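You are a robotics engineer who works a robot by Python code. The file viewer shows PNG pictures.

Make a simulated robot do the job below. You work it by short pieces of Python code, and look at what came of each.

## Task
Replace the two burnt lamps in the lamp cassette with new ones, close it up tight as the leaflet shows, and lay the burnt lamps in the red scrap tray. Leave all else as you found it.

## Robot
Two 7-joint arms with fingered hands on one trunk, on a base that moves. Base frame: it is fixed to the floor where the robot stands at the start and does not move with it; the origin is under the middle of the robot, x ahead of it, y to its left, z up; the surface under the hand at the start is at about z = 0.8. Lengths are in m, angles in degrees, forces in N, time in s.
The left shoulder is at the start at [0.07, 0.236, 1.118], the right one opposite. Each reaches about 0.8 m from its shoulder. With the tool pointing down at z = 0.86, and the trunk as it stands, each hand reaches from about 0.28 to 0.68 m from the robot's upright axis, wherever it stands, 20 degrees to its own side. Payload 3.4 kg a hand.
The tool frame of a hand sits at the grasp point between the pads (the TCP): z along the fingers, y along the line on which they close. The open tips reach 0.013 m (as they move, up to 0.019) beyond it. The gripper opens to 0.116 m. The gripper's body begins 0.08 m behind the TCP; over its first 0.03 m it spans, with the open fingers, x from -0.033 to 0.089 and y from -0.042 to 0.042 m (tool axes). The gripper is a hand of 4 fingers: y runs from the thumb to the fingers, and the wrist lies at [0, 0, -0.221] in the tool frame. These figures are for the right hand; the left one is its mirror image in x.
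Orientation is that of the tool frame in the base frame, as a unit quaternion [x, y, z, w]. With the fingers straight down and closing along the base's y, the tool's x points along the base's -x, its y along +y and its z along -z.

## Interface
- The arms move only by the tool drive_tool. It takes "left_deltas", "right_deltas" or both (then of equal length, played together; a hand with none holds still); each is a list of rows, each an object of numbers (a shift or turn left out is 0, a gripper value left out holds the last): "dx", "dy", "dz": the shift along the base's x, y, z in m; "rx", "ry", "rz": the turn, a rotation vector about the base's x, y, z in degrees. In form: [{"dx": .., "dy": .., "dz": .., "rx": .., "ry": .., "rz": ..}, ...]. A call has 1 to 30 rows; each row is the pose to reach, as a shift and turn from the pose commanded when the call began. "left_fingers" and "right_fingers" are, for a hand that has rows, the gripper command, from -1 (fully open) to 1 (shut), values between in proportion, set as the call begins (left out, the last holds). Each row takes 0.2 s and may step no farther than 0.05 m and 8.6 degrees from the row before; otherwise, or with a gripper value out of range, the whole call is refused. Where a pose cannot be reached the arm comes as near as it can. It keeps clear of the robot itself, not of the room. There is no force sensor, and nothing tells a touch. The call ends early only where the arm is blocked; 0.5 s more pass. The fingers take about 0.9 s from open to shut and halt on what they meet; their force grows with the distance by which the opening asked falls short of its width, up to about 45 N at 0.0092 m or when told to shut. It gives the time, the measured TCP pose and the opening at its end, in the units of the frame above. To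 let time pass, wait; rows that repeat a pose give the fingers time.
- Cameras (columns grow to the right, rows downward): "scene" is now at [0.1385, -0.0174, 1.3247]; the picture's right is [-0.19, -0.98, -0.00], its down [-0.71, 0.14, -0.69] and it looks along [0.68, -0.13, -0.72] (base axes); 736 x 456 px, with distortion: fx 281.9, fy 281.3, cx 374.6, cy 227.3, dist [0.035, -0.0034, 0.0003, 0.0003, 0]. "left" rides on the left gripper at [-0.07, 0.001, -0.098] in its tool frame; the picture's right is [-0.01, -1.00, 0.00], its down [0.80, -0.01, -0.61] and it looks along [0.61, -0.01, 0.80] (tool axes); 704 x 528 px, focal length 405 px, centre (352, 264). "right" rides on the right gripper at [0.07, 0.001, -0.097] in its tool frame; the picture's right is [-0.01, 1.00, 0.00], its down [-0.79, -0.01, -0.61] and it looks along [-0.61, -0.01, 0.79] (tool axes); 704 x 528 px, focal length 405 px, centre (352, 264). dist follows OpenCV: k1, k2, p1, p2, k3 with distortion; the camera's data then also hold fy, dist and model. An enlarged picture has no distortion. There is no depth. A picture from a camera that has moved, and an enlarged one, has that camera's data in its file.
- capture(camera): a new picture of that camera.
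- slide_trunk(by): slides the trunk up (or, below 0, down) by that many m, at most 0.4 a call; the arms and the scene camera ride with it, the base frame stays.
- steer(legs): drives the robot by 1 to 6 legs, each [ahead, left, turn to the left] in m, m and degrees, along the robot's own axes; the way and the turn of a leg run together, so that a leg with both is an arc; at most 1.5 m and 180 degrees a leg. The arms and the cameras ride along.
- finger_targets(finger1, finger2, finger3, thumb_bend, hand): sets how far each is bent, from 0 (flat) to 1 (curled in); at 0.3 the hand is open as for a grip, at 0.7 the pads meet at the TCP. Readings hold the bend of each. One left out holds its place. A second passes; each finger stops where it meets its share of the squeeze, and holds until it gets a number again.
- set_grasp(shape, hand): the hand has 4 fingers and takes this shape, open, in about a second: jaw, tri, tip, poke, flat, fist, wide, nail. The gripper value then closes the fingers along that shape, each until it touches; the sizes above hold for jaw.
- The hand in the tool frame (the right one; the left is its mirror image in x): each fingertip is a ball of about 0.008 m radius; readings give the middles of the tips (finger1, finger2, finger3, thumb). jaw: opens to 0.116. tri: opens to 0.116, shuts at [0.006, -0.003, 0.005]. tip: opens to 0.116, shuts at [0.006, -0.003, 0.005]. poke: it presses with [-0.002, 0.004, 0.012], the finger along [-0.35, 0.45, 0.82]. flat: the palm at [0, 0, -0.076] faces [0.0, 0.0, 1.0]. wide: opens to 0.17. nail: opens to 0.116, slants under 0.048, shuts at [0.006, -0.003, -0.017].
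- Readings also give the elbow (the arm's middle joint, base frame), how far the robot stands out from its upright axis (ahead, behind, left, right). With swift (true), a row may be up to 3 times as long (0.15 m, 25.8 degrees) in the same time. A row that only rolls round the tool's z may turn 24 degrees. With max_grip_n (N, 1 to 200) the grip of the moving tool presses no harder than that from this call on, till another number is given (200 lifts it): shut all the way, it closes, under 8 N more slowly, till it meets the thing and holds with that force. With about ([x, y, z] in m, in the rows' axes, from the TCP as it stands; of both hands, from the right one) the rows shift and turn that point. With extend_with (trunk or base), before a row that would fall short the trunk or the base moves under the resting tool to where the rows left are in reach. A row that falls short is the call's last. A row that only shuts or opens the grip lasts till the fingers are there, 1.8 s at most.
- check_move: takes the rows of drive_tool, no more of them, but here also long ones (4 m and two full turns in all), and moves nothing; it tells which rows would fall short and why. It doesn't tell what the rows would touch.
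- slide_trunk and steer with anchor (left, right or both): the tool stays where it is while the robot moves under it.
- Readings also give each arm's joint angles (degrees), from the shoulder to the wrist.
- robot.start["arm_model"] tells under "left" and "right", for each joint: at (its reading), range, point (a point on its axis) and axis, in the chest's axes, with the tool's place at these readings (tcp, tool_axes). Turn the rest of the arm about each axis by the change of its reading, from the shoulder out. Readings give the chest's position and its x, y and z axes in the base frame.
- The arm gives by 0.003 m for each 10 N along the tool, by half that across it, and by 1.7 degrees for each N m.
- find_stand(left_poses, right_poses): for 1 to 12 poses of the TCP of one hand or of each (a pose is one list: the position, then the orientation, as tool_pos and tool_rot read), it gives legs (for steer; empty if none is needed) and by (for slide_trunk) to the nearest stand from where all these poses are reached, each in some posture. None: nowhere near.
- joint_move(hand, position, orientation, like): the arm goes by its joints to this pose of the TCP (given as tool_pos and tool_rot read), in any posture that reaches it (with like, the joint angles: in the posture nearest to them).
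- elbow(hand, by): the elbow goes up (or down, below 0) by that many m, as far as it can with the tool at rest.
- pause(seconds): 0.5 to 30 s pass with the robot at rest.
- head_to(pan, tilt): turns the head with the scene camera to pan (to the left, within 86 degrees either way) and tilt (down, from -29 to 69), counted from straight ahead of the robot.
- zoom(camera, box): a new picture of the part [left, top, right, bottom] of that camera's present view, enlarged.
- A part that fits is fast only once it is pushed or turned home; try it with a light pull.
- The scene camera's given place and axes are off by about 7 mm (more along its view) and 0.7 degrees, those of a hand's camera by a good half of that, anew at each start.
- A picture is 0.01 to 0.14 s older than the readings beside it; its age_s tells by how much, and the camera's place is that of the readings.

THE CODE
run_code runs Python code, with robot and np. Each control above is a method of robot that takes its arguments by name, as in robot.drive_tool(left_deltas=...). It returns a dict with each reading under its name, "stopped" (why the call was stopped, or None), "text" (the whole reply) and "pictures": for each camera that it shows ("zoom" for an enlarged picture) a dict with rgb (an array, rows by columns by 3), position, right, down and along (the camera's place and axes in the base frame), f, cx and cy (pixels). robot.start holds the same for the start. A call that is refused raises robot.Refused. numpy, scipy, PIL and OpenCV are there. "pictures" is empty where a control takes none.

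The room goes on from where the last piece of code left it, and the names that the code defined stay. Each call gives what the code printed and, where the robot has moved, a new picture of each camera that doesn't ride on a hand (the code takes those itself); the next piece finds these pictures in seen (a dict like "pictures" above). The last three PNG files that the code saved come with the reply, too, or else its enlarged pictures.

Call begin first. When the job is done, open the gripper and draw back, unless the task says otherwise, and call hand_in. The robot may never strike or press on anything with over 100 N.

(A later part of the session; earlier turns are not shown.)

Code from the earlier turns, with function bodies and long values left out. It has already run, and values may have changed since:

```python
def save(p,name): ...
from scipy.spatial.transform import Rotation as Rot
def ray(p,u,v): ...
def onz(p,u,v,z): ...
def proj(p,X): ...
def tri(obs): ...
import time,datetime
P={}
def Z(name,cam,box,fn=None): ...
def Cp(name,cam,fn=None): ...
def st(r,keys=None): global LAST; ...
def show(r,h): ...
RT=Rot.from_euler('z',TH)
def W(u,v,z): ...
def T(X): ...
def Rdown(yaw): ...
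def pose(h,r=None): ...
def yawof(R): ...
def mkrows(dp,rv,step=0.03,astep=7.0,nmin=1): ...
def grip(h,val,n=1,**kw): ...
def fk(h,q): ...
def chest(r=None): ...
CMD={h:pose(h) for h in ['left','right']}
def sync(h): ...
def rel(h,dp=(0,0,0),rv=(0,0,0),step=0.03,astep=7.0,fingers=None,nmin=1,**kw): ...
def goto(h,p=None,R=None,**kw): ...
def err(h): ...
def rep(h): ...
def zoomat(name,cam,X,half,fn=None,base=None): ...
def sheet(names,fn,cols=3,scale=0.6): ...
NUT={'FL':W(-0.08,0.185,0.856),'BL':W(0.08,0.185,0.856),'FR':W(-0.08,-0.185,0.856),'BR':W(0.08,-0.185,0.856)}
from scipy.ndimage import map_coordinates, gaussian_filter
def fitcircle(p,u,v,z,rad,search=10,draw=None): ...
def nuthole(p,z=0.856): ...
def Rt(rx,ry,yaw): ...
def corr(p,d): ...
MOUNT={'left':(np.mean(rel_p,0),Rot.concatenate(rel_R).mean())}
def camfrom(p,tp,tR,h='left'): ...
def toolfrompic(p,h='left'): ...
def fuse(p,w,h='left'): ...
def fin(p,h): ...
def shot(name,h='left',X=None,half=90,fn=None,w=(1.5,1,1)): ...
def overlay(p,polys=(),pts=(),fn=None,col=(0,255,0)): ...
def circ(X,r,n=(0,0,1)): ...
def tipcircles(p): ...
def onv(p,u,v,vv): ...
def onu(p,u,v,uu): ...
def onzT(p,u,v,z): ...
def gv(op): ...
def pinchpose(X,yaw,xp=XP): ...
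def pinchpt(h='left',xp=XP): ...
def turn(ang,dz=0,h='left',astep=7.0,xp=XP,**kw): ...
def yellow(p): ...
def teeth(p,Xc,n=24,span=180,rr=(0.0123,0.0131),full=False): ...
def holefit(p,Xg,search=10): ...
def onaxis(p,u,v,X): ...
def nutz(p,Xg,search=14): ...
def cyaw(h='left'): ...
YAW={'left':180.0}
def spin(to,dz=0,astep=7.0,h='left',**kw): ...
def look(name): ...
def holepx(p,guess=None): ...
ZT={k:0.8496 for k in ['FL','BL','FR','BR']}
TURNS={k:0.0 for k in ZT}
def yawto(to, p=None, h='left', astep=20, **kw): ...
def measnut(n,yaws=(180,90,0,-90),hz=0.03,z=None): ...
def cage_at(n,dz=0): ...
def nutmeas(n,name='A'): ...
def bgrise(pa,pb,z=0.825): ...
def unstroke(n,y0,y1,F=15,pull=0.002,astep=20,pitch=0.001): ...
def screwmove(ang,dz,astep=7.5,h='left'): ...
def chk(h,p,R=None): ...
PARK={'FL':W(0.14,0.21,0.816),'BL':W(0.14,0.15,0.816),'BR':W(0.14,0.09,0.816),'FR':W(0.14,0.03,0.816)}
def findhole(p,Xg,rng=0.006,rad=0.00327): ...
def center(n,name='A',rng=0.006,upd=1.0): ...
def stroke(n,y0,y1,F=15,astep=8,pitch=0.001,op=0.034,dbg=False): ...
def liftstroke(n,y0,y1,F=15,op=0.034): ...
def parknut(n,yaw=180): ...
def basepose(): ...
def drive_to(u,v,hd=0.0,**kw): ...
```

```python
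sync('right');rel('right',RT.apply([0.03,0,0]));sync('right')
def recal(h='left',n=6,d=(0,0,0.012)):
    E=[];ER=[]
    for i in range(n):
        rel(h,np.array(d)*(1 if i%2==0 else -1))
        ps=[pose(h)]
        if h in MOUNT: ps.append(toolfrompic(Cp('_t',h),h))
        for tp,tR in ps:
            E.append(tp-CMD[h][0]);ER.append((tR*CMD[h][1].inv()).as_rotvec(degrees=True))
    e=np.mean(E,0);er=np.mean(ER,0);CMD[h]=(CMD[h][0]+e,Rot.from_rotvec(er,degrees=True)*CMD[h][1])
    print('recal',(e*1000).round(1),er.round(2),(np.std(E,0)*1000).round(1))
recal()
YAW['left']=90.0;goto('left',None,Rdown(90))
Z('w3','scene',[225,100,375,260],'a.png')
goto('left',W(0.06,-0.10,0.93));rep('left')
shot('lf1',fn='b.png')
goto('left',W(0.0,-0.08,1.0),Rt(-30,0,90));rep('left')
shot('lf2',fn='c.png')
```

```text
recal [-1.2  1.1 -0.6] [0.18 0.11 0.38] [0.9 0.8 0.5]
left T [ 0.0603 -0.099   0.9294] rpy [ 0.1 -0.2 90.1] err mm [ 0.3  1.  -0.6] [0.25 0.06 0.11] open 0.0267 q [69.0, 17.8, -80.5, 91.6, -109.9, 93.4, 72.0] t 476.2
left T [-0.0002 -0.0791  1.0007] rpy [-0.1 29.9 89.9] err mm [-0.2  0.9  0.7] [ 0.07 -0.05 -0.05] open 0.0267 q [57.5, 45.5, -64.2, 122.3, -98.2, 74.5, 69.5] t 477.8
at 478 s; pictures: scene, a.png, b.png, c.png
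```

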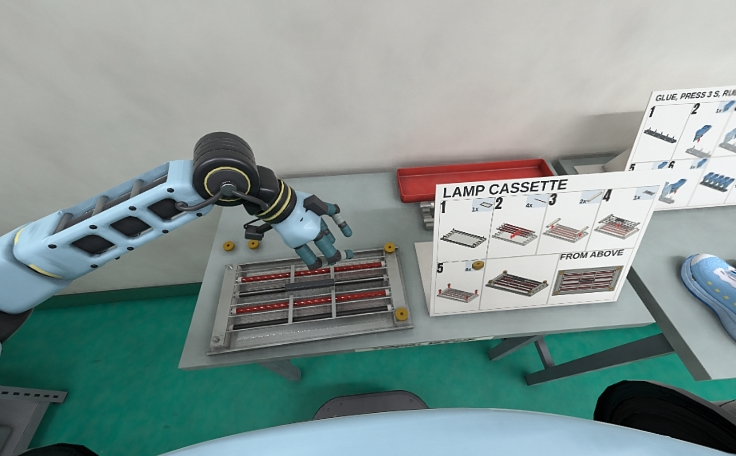

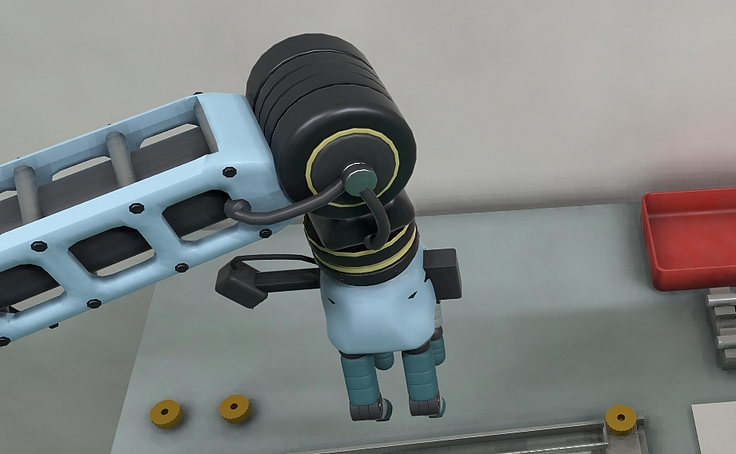

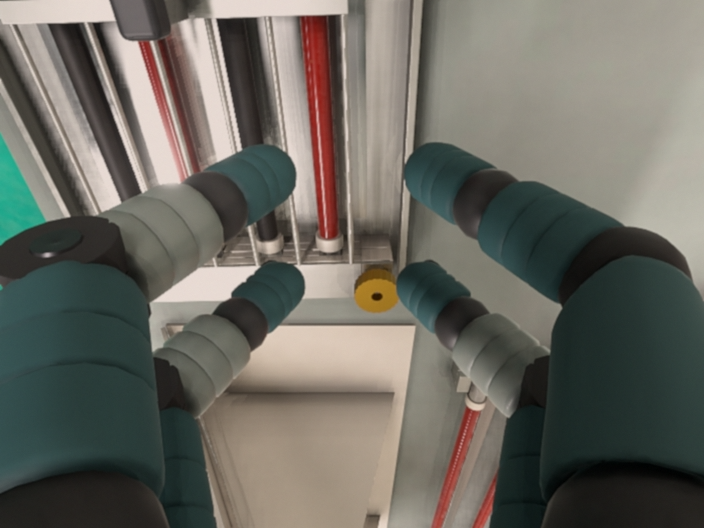

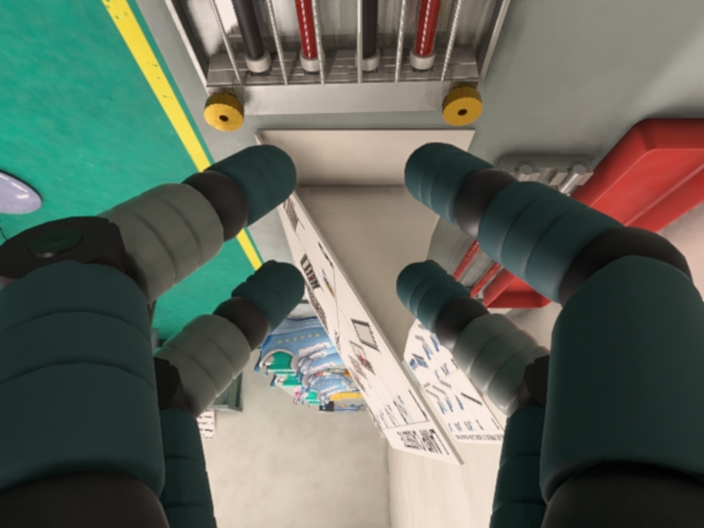

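```python
w3=P['w3'];tc=np.array([0.064,-0.029,0.949])
for n,(u,v,du) in dict(box=(461,298,-0.015),box2=(455,250,0.015),cam=(216,290,0),housR=(417,150,-0.03),housL=(246,85,0.03),stub=(359,181,-0.06),tipL=(370,420,-0.05),tipR=(428,418,-0.05)).items(): print(n,onu(w3,u,v,0.064+du+0.006)-tc-[0.006,0.001,0.006])
print('leaf top corner',onv(P['lf2'],462,463,-0.26),T(tri([(P['lf2'],462,463),(P['s2leaf'],183,96)])[0]))
print('foot corner',onzT(P['lf1'],415,326,0.803),onzT(P['lf2'],475,130,0.803),onzT(P['lf2'],257,131,0.803))
print('BR',onzT(P['lf1'],377,296,0.8495),onzT(P['lf2'],463,109,0.8495),'FR',onzT(P['lf2'],224,117,0.8495))
NUT['BR']=onz(P['lf1'],377,296,0.8495);NUT['FR']=onz(P['lf2'],224,117,0.8495)
goto('left',W(-0.06,-0.12,0.93),Rdown(90))
Y,n1=measnut('FR',yaws=(90,170,10),hz=0.025);print(T(Y));rep('left')
sheet(n1,'a.png')
```

```text
box [-0.015  -0.0488  0.1024]
box2 [ 0.015  -0.0467  0.1123]
cam [0.     0.0955 0.1082]
housR [-0.03   -0.0437  0.2283]
housL [0.03   0.0429 0.2256]
stub [-0.06   -0.0215  0.2388]
tipL [-0.05    0.0189  0.0288]
tipR [-0.05   -0.0178  0.0256]
leaf top corner [ 0.069  -0.26    1.0634] [ 0.0726 -0.2607  1.0665]
foot corner [ 0.1089 -0.26    0.803 ] [ 0.109  -0.2591  0.803 ] [-0.0807 -0.2594  0.803 ]
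BR [ 0.075  -0.1887  0.8495] [ 0.0749 -0.1862  0.8495] FR [-0.0845 -0.1927  0.8495]
   90 [-0.0839 -0.1936  0.8496] 3.4 0.85
   170 [-0.0842 -0.1928  0.8496] 3.4 0.82
   10 [-0.0834 -0.1934  0.8496] 3.45 0.85
FR [-0.0838 -0.1933  0.8493] [0.0004, 0.0005, 0.0003]
[-0.0838 -0.1933  0.8493]
left T [-0.0838 -0.1936  0.8744] rpy [0.  0.1 9.9] err mm [ 0.8 -0.9 -0.2] [-0.    0.11 -0.07] open 0.0269 q [70.4, 2.6, -99.6, 100.1, -111.2, 83.6, 20.6] t 485.0
at 485 s; pictures: scene, a.png
```

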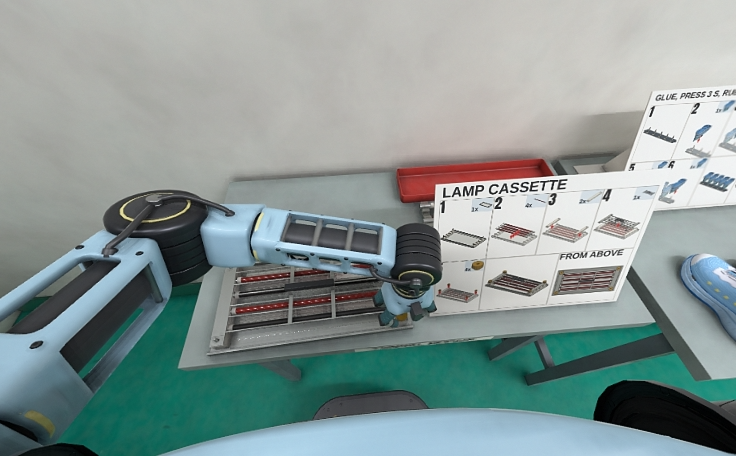

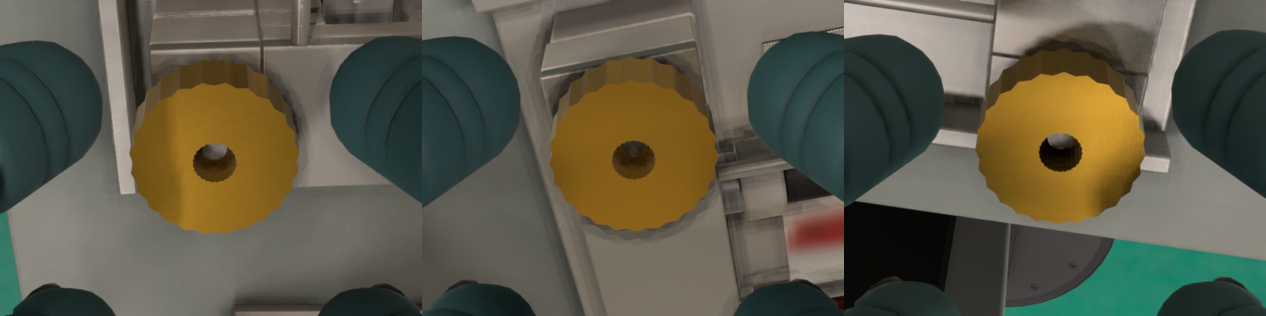

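```python
NUT['FR']=Y;ZT['FR']=0.8495
t0=time.time()
yawto(-18)
for i in range(4): stroke('FR',-18,157,op=0.03)
print(time.time()-t0);save(P['C'],'a.png')
```

```text
FR turns 0.49 zexp 0.8500 before [ 0.1 -0.6] (356, 222) after [-0.6  1.2] (358, 222) s 0.83 q7 155.6 t 494.9
FR turns 0.97 zexp 0.8505 before [ 0.2 -0.6] (349, 224) after [-0.8  1.3] (360, 224) s 0.82 q7 155.3 t 507.6
FR turns 1.46 zexp 0.8510 before [ 0.6 -0.1] (346, 223) after [-0.9  1.2] (356, 219) s 0.82 q7 154.4 t 520.0
FR turns 1.94 zexp 0.8514 before [ 0.2 -0.1] (339, 228) after [-0.6  1. ] (362, 221) s 0.84 q7 153.4 t 532.4
109.81288194656372
at 532 s; pictures: scene, a.png
```

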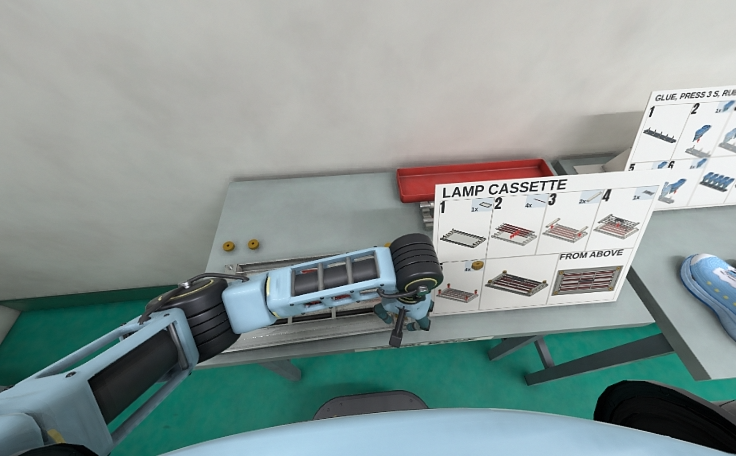

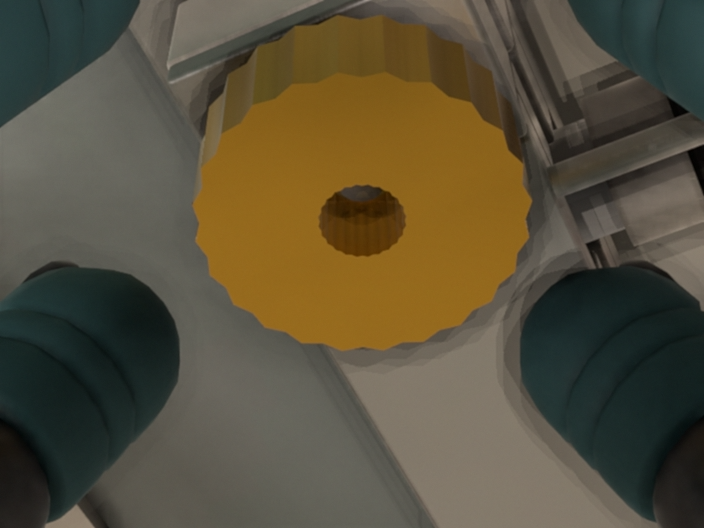

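```python
ZT['FR']-=0.0004
for i in range(5): stroke('FR',-18,157,op=0.03)
ok=liftstroke('FR',-18,157,op=0.03);print(ok);sheet(['A','B','C'],'a.png')
```

```text
FR turns 2.43 zexp 0.8515 before [-0.4 -0.1] (338, 236) after [-0.1  0.6] (354, 221) s 0.86 q7 153.0 t 545.0
FR turns 2.92 zexp 0.8520 before [ 0.1 -0.1] (339, 231) after [0.1 0.6] (347, 225) s 0.88 q7 152.0 t 557.8
FR turns 3.40 zexp 0.8525 before [ 0.6 -0.4] (334, 226) after [-1.4  0.8] (355, 205) s 0.88 q7 153.8 t 570.4
FR turns 3.89 zexp 0.8530 before [ 0.2 -1.2] (349, 224) after [-1.   1.6] (364, 203) s 0.87 q7 152.1 t 583.7
FR turns 4.38 zexp 0.8535 before [0.9 0.1] (333, 212) after [-0.1  1.7] (359, 217) s 0.90 q7 154.2 t 596.2
before [0.3513 0.7795] (329, 223)
grip px (337, 224) lifted px (333, 196) 0.9000621910734385 [-0.   0.4 -0.4]
not free
(array([-0.756 ,  2.1047]), np.float64(0.9008326816344251), (356, 197))
False
at 610 s; pictures: scene, a.png
```

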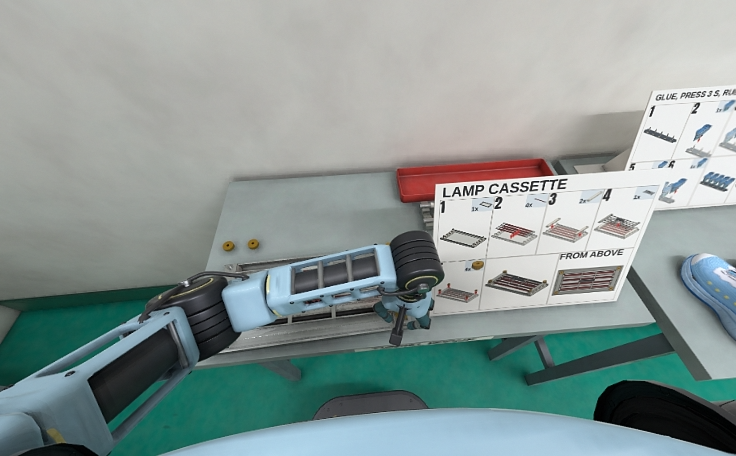

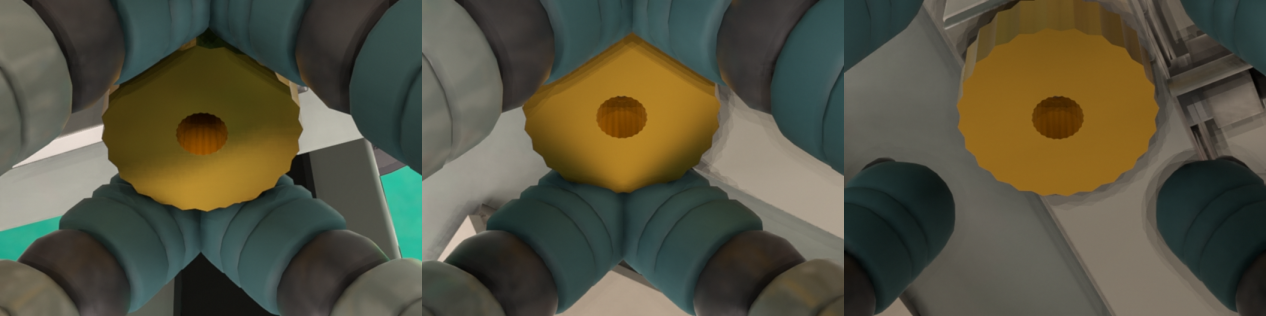

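```python
goto('left',cage_at('FR',0.025))
Y,n1=measnut('FR',yaws=(157,70,-18),hz=0.02);NUT['FR']=Y;ZT['FR']=Y[2]
stroke('FR',-18,157,op=0.03,dbg=True)
sheet(['A','B','B0','B1','B2','B3','C'],'a.png',cols=4,scale=0.5)
```

```text
157 [-0.0842 -0.1921  0.854 ] 3.37 0.84
   70 [-0.0832 -0.1924  0.854 ] 3.41 0.88
   -18 [-0.0841 -0.1937  0.854 ] 3.29 0.79
FR [-0.0839 -0.1929  0.8531] [0.0007, 0.0005, 0.0009]
grip (array([ 0.2326, -0.8932]), np.float64(0.8088654921145801), (338, 229)) [[-0.0186, 0.006, 0.0035], [0.0199, 0.0073, 0.0026], [0.0193, -0.0053, 0.0038], [-0.0197, -0.0054, 0.0042]] [ 0.3 -3.5  1. ]
 part (array([ 0.2692, -0.9704]), np.float64(0.8559322934241577), (339, 222)) [0.003, 0.0056, -0.0013, -0.0047] [ 0.6 -3.3  1.2] [62.7, 2.8, -96.6, 97.3, -118.0, 86.3, 33.0]
 part (array([ 0.5568, -0.2991]), np.float64(0.8537369785434965), (352, 227)) [0.003, 0.0069, 0.0004, -0.0036] [-1.  -0.3  0.1] [56.8, 3.6, -91.7, 97.7, -123.3, 90.7, 74.0]
 part (array([0.1975, 0.296 ]), np.float64(0.9346767456354378), (352, 226)) [0.003, 0.0069, 0.0004, -0.0036] [-1.1 -0.6  0.2] [49.0, 3.3, -85.2, 97.5, -130.6, 96.4, 113.6]
 part (array([0.1712, 0.0058]), np.float64(0.9224144721146258), (346, 227)) [0.003, 0.0069, 0.0004, -0.0036] [-0.7 -0.4  0.1] [41.3, 2.1, -78.7, 97.3, -138.2, 101.6, 152.3]
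FR turns 5.35 zexp 0.8536 before [-0.2 -0.2] (339, 230) after [-0.1 -0. ] (342, 229) s 0.92 q7 152.3 t 626.8
at 627 s; pictures: scene, a.png
```

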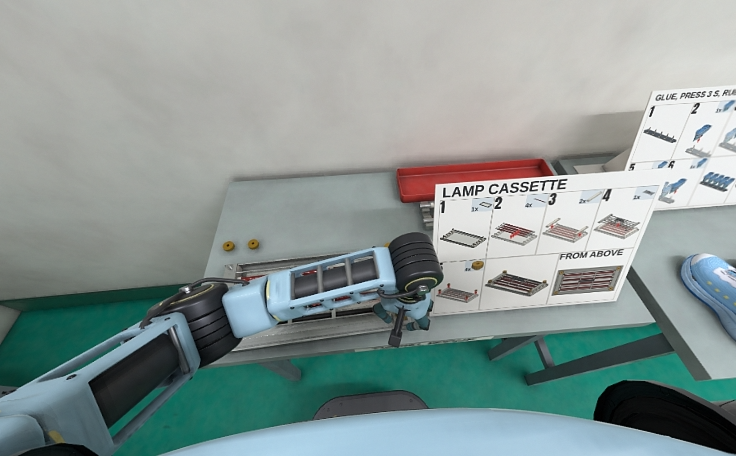

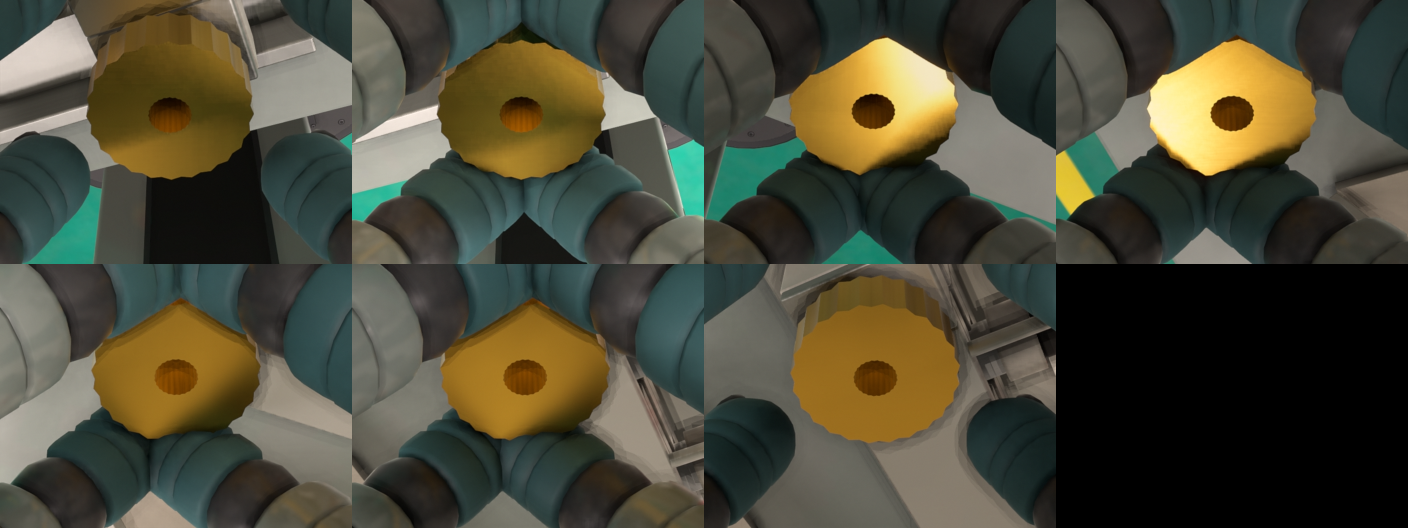

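```python
ok=liftstroke('FR',-18,157,op=0.03);print(ok);sheet(['A','B','C'],'a.png')
```

```text
before [ 0.7687 -0.5515] (351, 220)
grip px (352, 224) lifted px (346, 202) 0.9133822232884531 [ 1.  -0.1 -0.5]
not free
(array([-0.3811, -0.1043]), np.float64(0.9247470035692295), (341, 208))
False
at 642 s; pictures: scene, a.png
```

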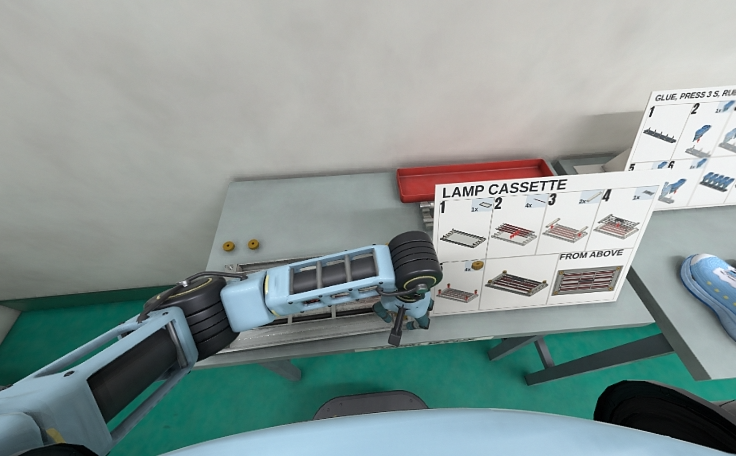

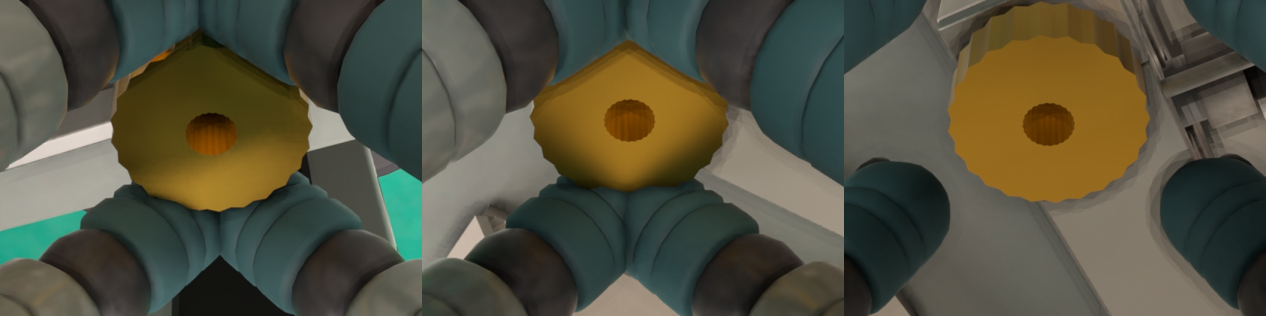

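```python
goto('left',cage_at('FR',0.035));yawto(90)
goto('left',W(-0.084,-0.12,0.90));goto('left',W(-0.084,-0.12,0.885),Rt(-40,0,90),fingers=gv(0.05));rep('left')
p=shot('sideFR',X=NUT['FR']-[0,0,0.008],half=60,fn='a.png');print(T(p['position']))
```

```text
left T [-0.0821 -0.1207  0.8841] rpy [-0.3 39.9 89.7] err mm [ 1.9 -0.7 -0.9] [ 0.11 -0.19 -0.09] open 0.0499 q [42.1, 48.6, -80.3, 127.0, -120.0, 48.3, 72.4] t 647.2
[-0.0826 -0.0143  0.9143]
at 647 s; pictures: scene, a.png
```

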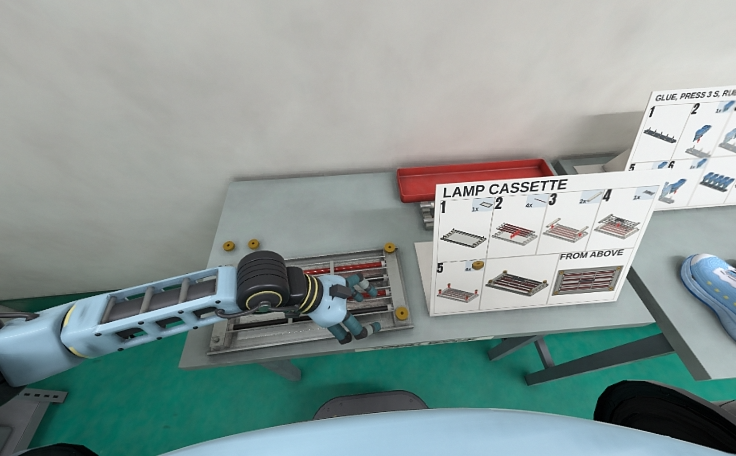

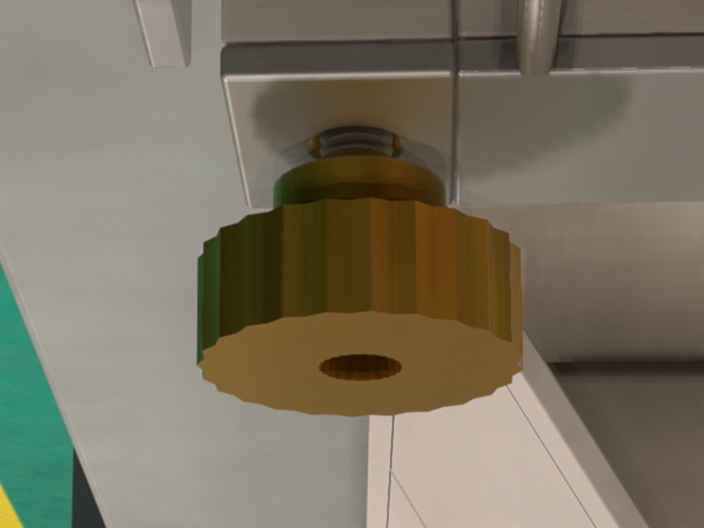

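```python
def liftstroke(n,y0,y1,F=15,op=0.034,last=35):
    if abs(YAW['left']-y0)>1:
        goto('left',cage_at(n,0.02),step=0.02);yawto(y0)
    goto('left',cage_at(n,-0.0005),step=0.01,fingers=gv(op))
    Y,d0,s0,px0=center(n,'A');print('before',d0,px0)
    if s0<0.3 or np.linalg.norm(d0)>3: raise RuntimeError('off')
    grip('left',1,max_grip_n=F);_,_,_,px1=center(n,'A')
    L=y1-y0
    m=L-last
    while m>0:
        a=min(m,200);screwmove(a,0.002*a/(L-last),astep=7);m-=a
    z0=ZT[n];Y,d,s,pxm=center(n,'B')
    screwmove(last,0.003,astep=4)
    ZT[n]=z0+0.004;Y,d,s,px=center(n,'C');print('grip px',px1,'mid',pxm,'lifted px',px,s,err('left')[0].round(1))
    if px[1]-pxm[1]<-11:
        print('not free');rel('left',(0,0,-0.004));ZT[n]=min(0.8538,z0+L/360*0.001);TURNS[n]+=L;grip('left',gv(op));print(center(n,'D')[1:]);return False
    rel('left',(0,0,0.006),nmin=4);ZT[n]=z0+0.01;Y,d,s,px=center(n,'D');print('px',px,s,err('left')[0].round(1))
    return True
goto('left',W(-0.084,-0.12,0.90),Rdown(90),fingers=gv(0.03));ZT['FR']=0.8535
goto('left',cage_at('FR',0.03))
ok=liftstroke('FR',-18,157,op=0.03);print(ok);sheet(['A','B','C','D'],'a.png',cols=4,scale=0.5)
```

```text
before [ 0.1803 -1.2271] (350, 216)
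grip px (345, 225) mid (333, 228) lifted px (333, 228) 0.8636265658215275 [0.9 0.8 1. ]
px (333, 228) 0.848410701018541 [0.6 0.  1.4]
True
at 664 s; pictures: scene, a.png
```

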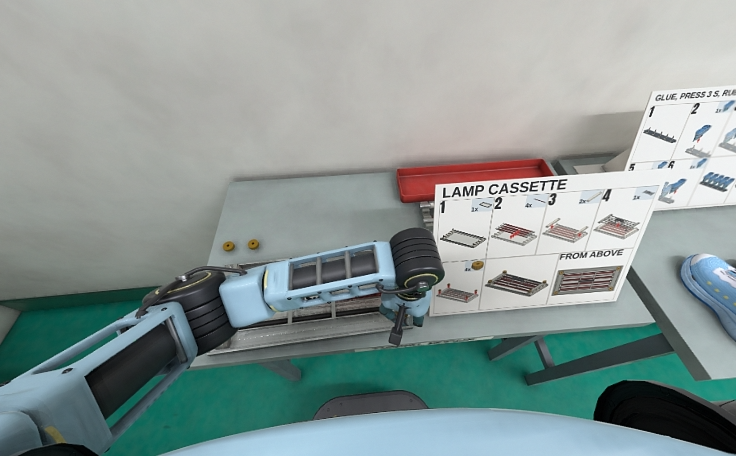

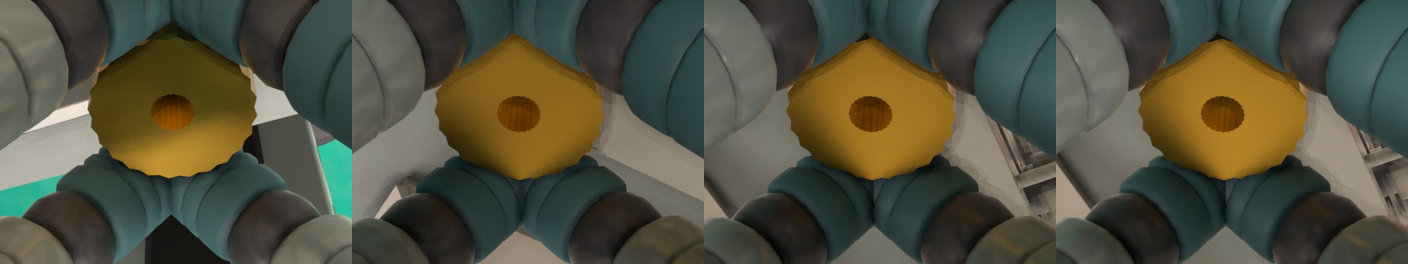

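```python
def parknut(n,yaw=180):
    X=PARK[n]
    rel('left',(0,0,0.01),step=0.005);goto('left',np.r_[CMD['left'][0][:2],0.905])
    goto('left',np.r_[X[:2],0.905]);yawto(yaw,astep=10);goto('left',np.r_[X[:2],0.825],step=0.02)
    a=look('A');goto('left',np.r_[X[:2],0.8147],step=0.004);b=look('B');rep('left')
    print(np.round(findhole(a,a['fused'][0]+[0,0,0.001],0.003),3),np.round(findhole(b,b['fused'][0]+[0,0,0.001],0.003),3))
    grip('left',gv(0.028));print(LAST['left_opening']);rel('left',(0,0,0.002));c=look('C');print(LAST['left_opening'])
    goto('left',np.r_[X[:2],0.86],step=0.01)
    d=shot('D',X=X,half=100);u,v,rad,s=findhole(d,X,0.008);PARK[n]=onz(d,u,v,0.816);print(n,'parked at',T(PARK[n]),rad,s)
    sheet(['A','B','C','D'],'a.png',cols=4,scale=0.5)
PARK['FR']=W(0.14,0.09,0.816);PARK['BR']=W(0.14,0.03,0.816)
parknut('FR')
goto('left',W(0.14,0.09,0.91));yawto(90)
goto('left',W(0.075,-0.13,0.91));goto('left',W(0.075,-0.13,0.875));rep('left')
Z('w4','scene',[330,130,480,280],'b.png')
p,R,pts,axs=fk('left',LAST['left_joint angles']);c,Rc=chest();print('j6 axis',RT.inv().apply(Rc@axs[5]),T(c+Rc@pts[5]),T(LAST['left_elbow']))
```

```text
left T [0.1411 0.0898 0.815 ] rpy [ -0.1   0.  180. ] err mm [ 1.1 -0.2  0.3] [ 0.11 -0.01 -0.01] open 0.0 q [48.9, 31.6, -62.0, 74.1, -123.9, 83.9, 125.9] t 672.8
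[314.492 227.445   0.003   0.552] [314.227 227.66    0.003   0.559]
0.029
0.0279
FR parked at [0.1386 0.091  0.816 ] 0.003403143252133237 0.7183632637940872
left T [ 0.0745 -0.1298  0.8757] rpy [-0.  -0.2 90.3] err mm [-0.5  0.2  0.7] [ 0.16 -0.01  0.27] open 0.0279 q [59.5, 8.5, -76.0, 78.4, -121.3, 91.9, 66.0] t 681.9
j6 axis [0.9127 0.4087 0.0024] [ 0.0718 -0.1306  1.0986] [-0.0734  0.1363  1.1052]
at 682 s; pictures: scene, a.png, b.png
```

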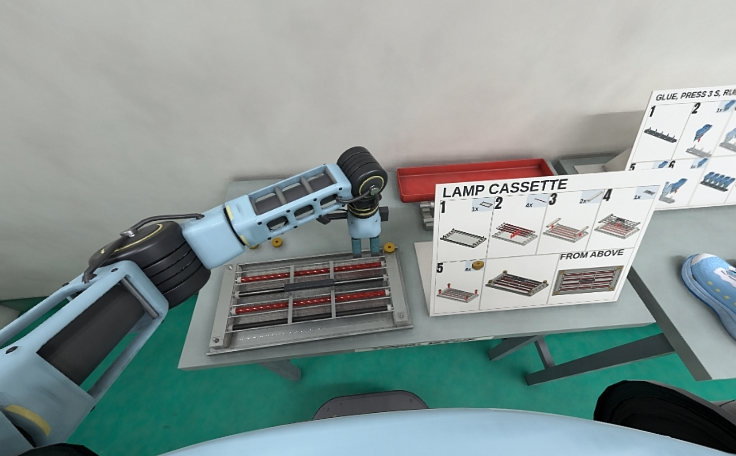

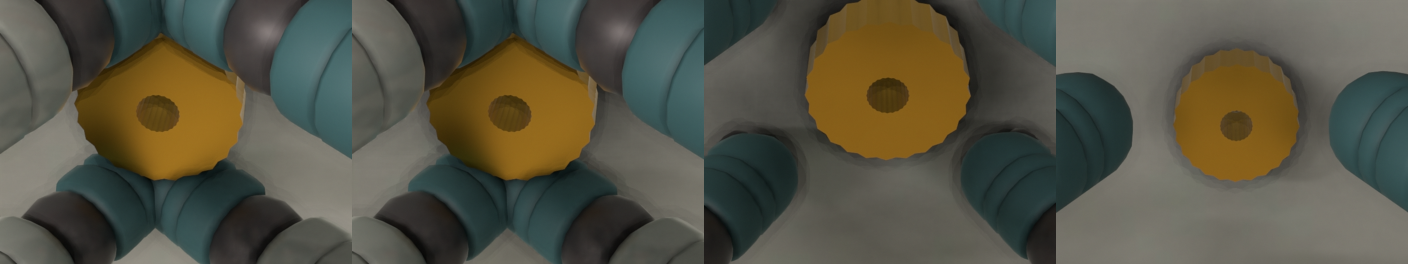

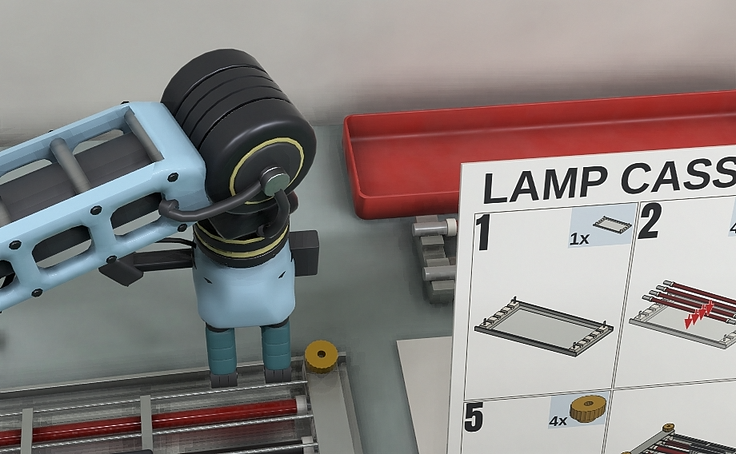

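```python
ZT['BR']=0.8493
goto('left',cage_at('BR',0.0275),step=0.015)
Z('w4','scene',[330,130,480,280],'b.png')
Y,n1=measnut('BR',yaws=(90,175,90,0,-70),hz=0.022);NUT['BR']=Y;rep('left')
Z('w5','scene',[330,130,480,280],'c.png')
sheet(n1,'a.png',cols=5,scale=0.4)
```

```text
90 [ 0.0766 -0.1891  0.8493] 3.41 0.84
   175 [ 0.0763 -0.1881  0.8493] 3.4 0.85
   90 [ 0.0763 -0.1882  0.8493] 3.43 0.82
   0 [ 0.076  -0.1886  0.8493] 3.47 0.87
   -70 [ 0.0754 -0.1884  0.8493] 3.44 0.83
BR [ 0.0761 -0.1884  0.8497] [0.0006, 0.0004, 0.0004, 0.0002, 0.0006]
left T [ 0.0754 -0.1886  0.8719] rpy [ -0.1   0.1 -70.2] err mm [0.4 0.1 0.6] [ 0.07  0.09 -0.23] open 0.0279 q [70.9, -2.7, -91.2, 64.9, -107.3, 81.8, -90.9] t 691.5
at 692 s; pictures: scene, b.png, c.png, a.png
```

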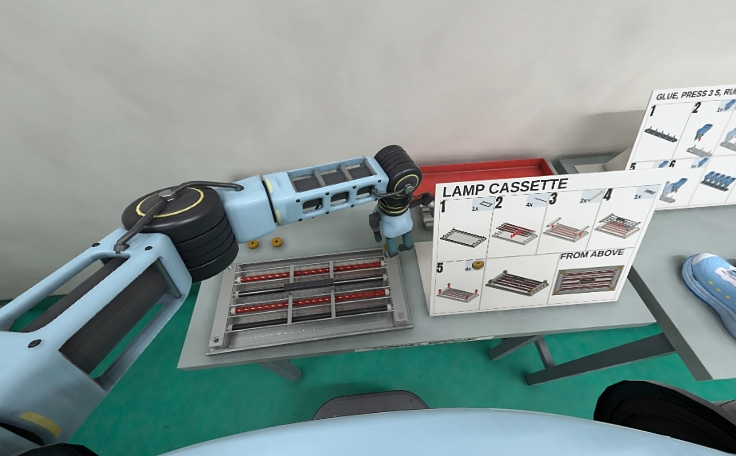

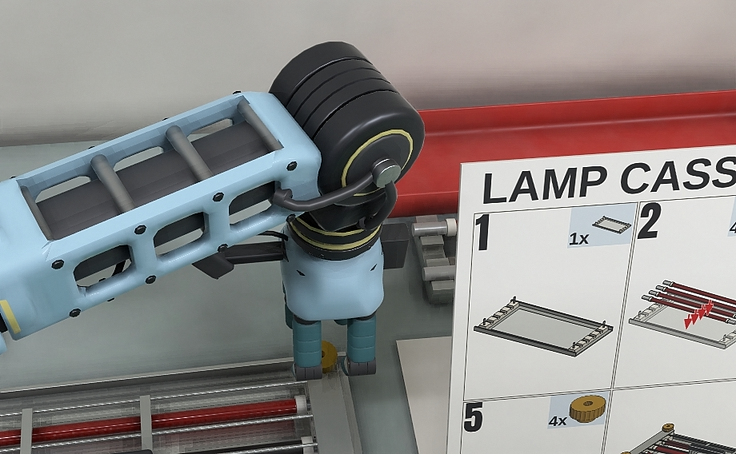

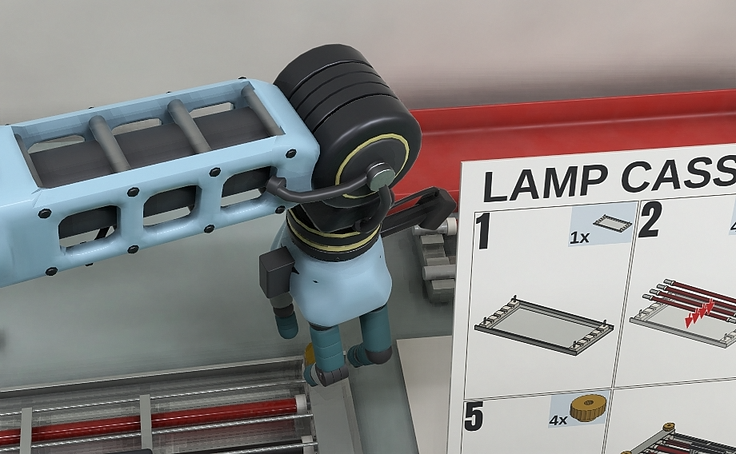

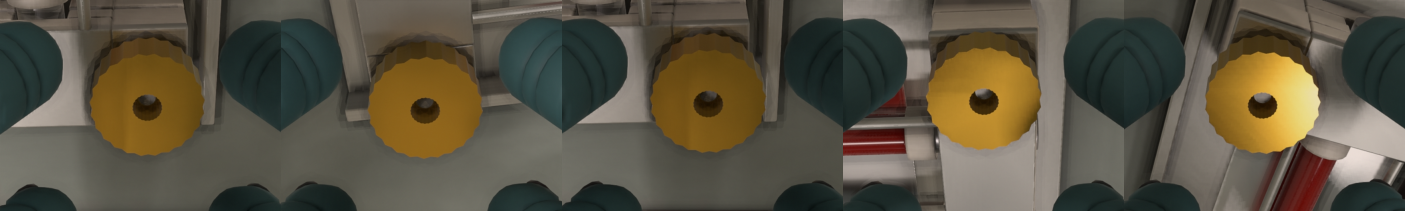

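```python
def phase(n,name='A'):
    p=look(name);X=np.r_[NUT[n][:2],ZT[n]];u,v,rad,s=findhole(p,X,0.005);Xc=onz(p,u,v,ZT[n])
    ph,amp=teeth(p,Xc,span=150);return float(ph),float(amp)
ZT['BR']=0.8494;yawto(60);goto('left',cage_at('BR'),step=0.01,fingers=gv(0.03))
print('start',phase('BR'))
grip('left',1,max_grip_n=15);grip('left',gv(0.03));print('grip only',phase('BR'))
for a in [-6,-10,6,6,10]:
    grip('left',1,max_grip_n=15);yawto(YAW['left']+a,astep=2);grip('left',gv(0.03));print(a,phase('BR'))
```

```text
start (2.9, 30.6)
grip only (3.0, 30.4)
-6 (5.8, 24.3)
-10 (6.9, 10.0)
6 (11.3, 18.0)
6 (13.2, 26.7)
10 (12.7, 34.7)
at 721 s; pictures: scene, 741_zoom.png, 745_zoom.png, 749_zoom.png
```

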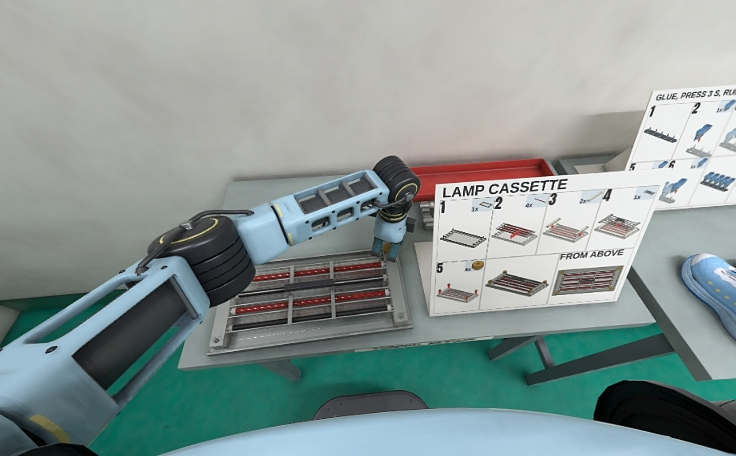

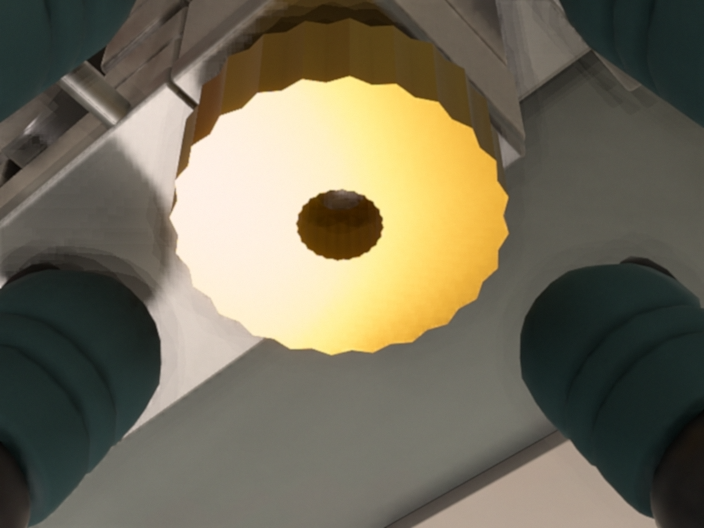

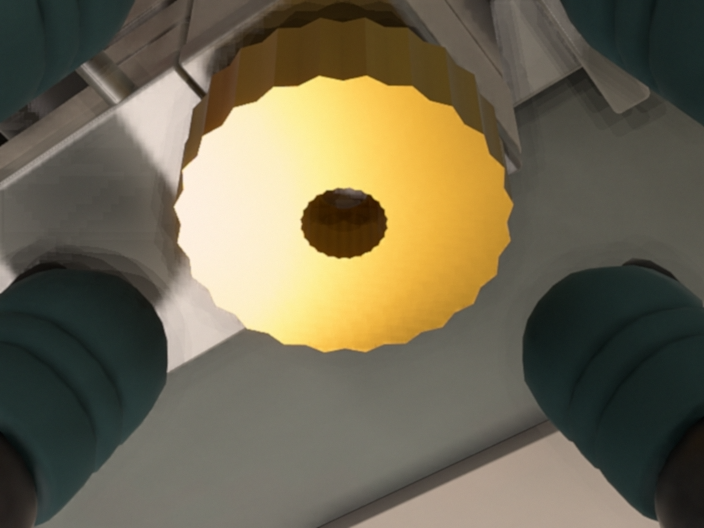

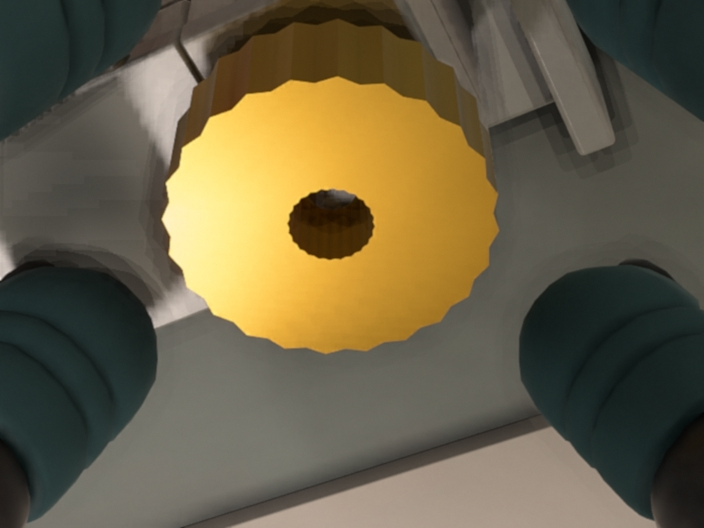

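```python
def teeth2(p,Xc,span=360,n=24):
    im=np.sqrt(gaussian_filter(np.asarray(p['rgb']).astype(float),(0.8,0.8,0)))
    camaz=np.arctan2(*(p['position']-Xc)[[1,0]])
    a=camaz+np.pi+np.radians(np.linspace(-span/2,span/2,int(span*2),endpoint=False))
    rs=np.arange(0.0116,0.01361,0.00004)
    Xs=Xc+(rs[:,None,None]*np.stack([np.cos(a),np.sin(a),0*a],1)[None]).reshape(-1,3)
    q=proj(p,Xs);V=np.stack([map_coordinates(im[...,k],[q[:,1],q[:,0]],order=1,mode='nearest') for k in range(3)],-1).reshape(len(rs),len(a),3)
    G=np.linalg.norm(V[2:]-V[:-2],axis=-1)**3;r=(G*rs[1:-1,None]).sum(0)/G.sum(0)
    s=np.clip(r-gaussian_filter(r,15,mode='nearest'),-0.0003,0.0003)
    c=np.mean(s*np.exp(1j*n*a));return round(float(np.degrees(np.angle(c))/n%(360/n)),1),round(float(abs(c))*2e3,3)
def phase(n,name='A'):
    p=look(name);X=np.r_[NUT[n][:2],ZT[n]];u,v,rad,s=findhole(p,X,0.005);Xc=onz(p,u,v,ZT[n]);return teeth2(p,Xc)
print('now',phase('BR'));yawto(150,astep=8);print('now',phase('BR'))
for a in [-7,-7,-7,-20,-20]:
    grip('left',1,max_grip_n=15);yawto(YAW['left']+a,astep=3);grip('left',gv(0.03));print(a,phase('BR'))
```

```text
now (12.9, 0.201)
now (12.8, 0.203)
-7 (12.6, 0.193)
-7 (12.5, 0.2)
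-7 (12.6, 0.199)
-20 (13.6, 0.202)
-20 (13.5, 0.206)
at 748 s; pictures: scene, 765_zoom.png, 769_zoom.png, 773_zoom.png
```

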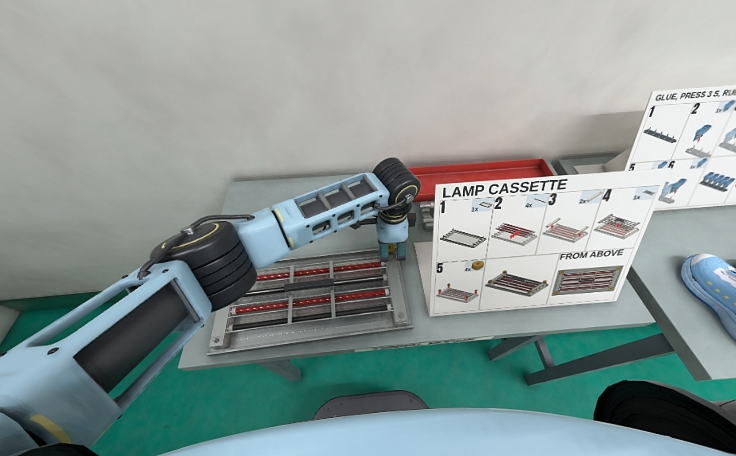

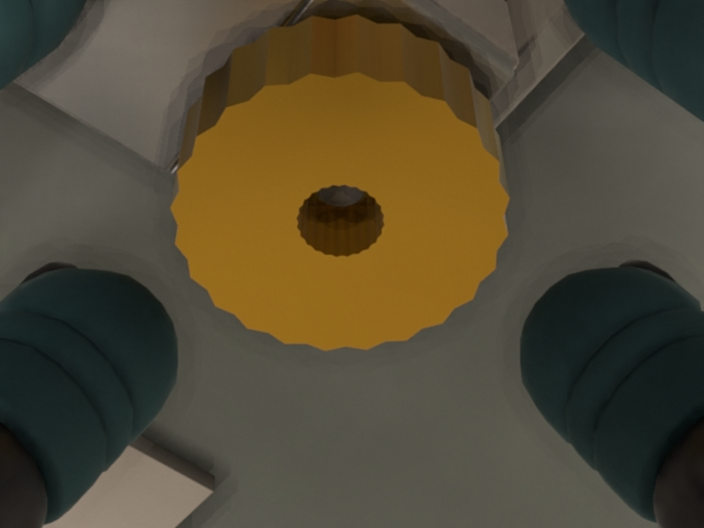

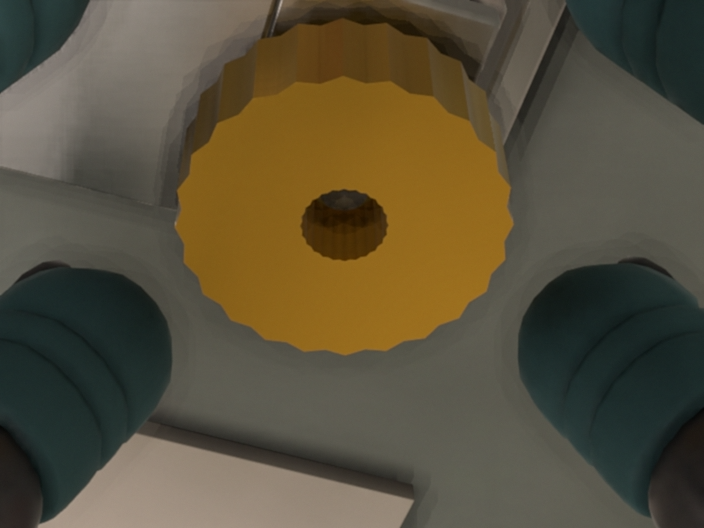

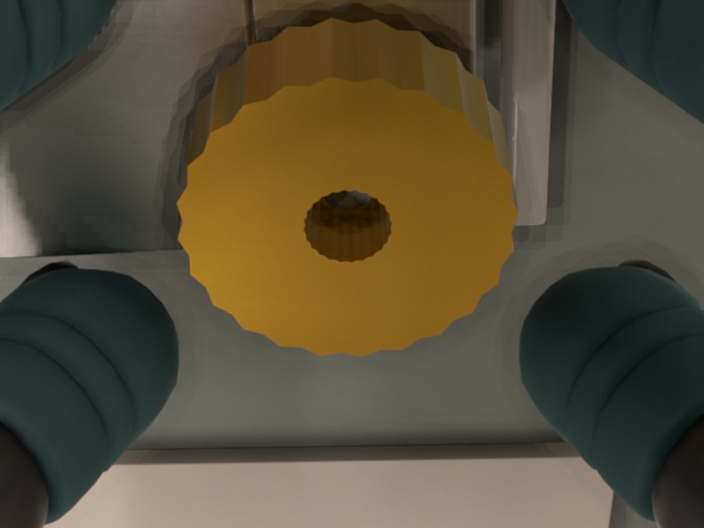

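```python
ZT['BR']=0.8492;TURNS['BR']=0
for i in range(3): stroke('BR',-70,178,op=0.03,pitch=0.0009)
goto('left',cage_at('BR',0.02))
Y,n1=measnut('BR',yaws=(175,60,-70),hz=0.018)
sheet(n1,'a.png')
```

```text
BR turns 0.69 zexp 0.8498 before [-0.4 -0.2] (346, 232) after [-0.8  0.5] (363, 212) s 0.88 q7 147.8 t 763.5
BR turns 1.38 zexp 0.8504 before [-0.5  0.6] (348, 235) after [ 0.2 -0.3] (350, 221) s 0.89 q7 147.9 t 779.7
BR turns 2.07 zexp 0.8511 before [-0.5  0.2] (352, 234) after [0.  0.7] (354, 222) s 0.90 q7 148.0 t 796.0
   175 [ 0.076  -0.1883  0.8511] 3.41 0.87
   60 [ 0.0762 -0.1885  0.8511] 3.42 0.87
   -70 [ 0.0754 -0.1879  0.8511] 3.41 0.83
BR [ 0.0759 -0.1883  0.8515] [0.0001, 0.0004, 0.0004]
at 802 s; pictures: scene, a.png
```

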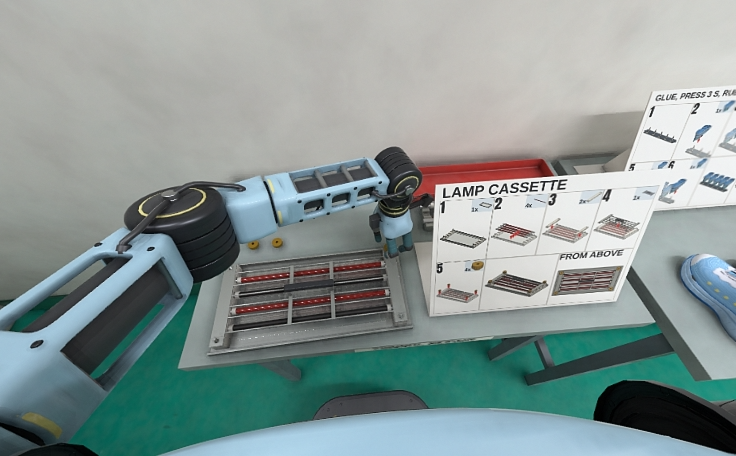

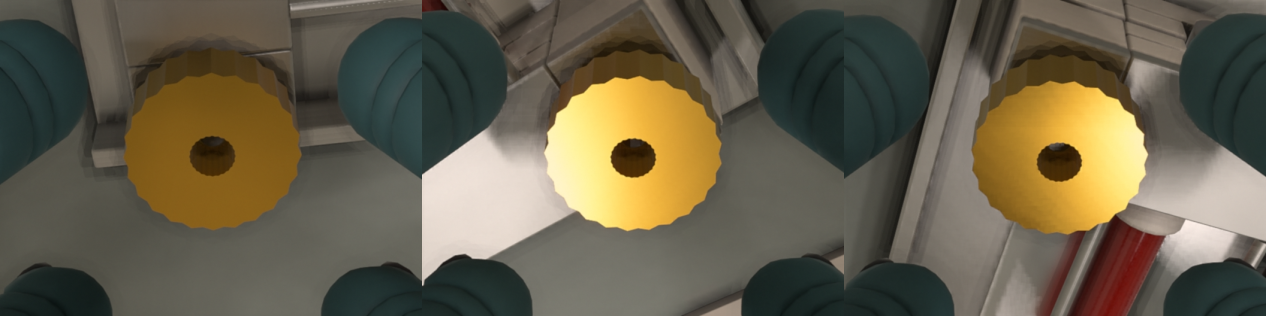

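```python
for i in range(4): stroke('BR',-70,178,op=0.03,pitch=0.0009)
ok=liftstroke('BR',-70,178,op=0.03);print(ok);sheet(['A','B','C','D'],'a.png',cols=4,scale=0.5)
```

```text
BR turns 2.76 zexp 0.8517 before [-1.2 -0.5] (356, 230) after [0.7 0.8] (355, 237) s 0.90 q7 147.6 t 814.3
BR turns 3.44 zexp 0.8523 before [0.1 0.1] (345, 242) after [1.  0.7] (357, 230) s 0.91 q7 148.1 t 830.3
BR turns 4.13 zexp 0.8529 before [-0.1  0.4] (344, 234) after [0.9 0.8] (359, 236) s 0.91 q7 148.2 t 846.4
BR turns 4.82 zexp 0.8535 before [0.2 0. ] (350, 231) after [0.9 0.4] (347, 232) s 0.92 q7 147.5 t 862.3
before [ 0.0359 -0.2404] (341, 234)
grip px (339, 229) mid (349, 225) lifted px (348, 225) 0.9040879552711395 [ 0.5 -0.5 -0.2]
px (348, 225) 0.9043693534475393 [ 1.2 -0.5  0.7]
True
at 881 s; pictures: scene, a.png
```

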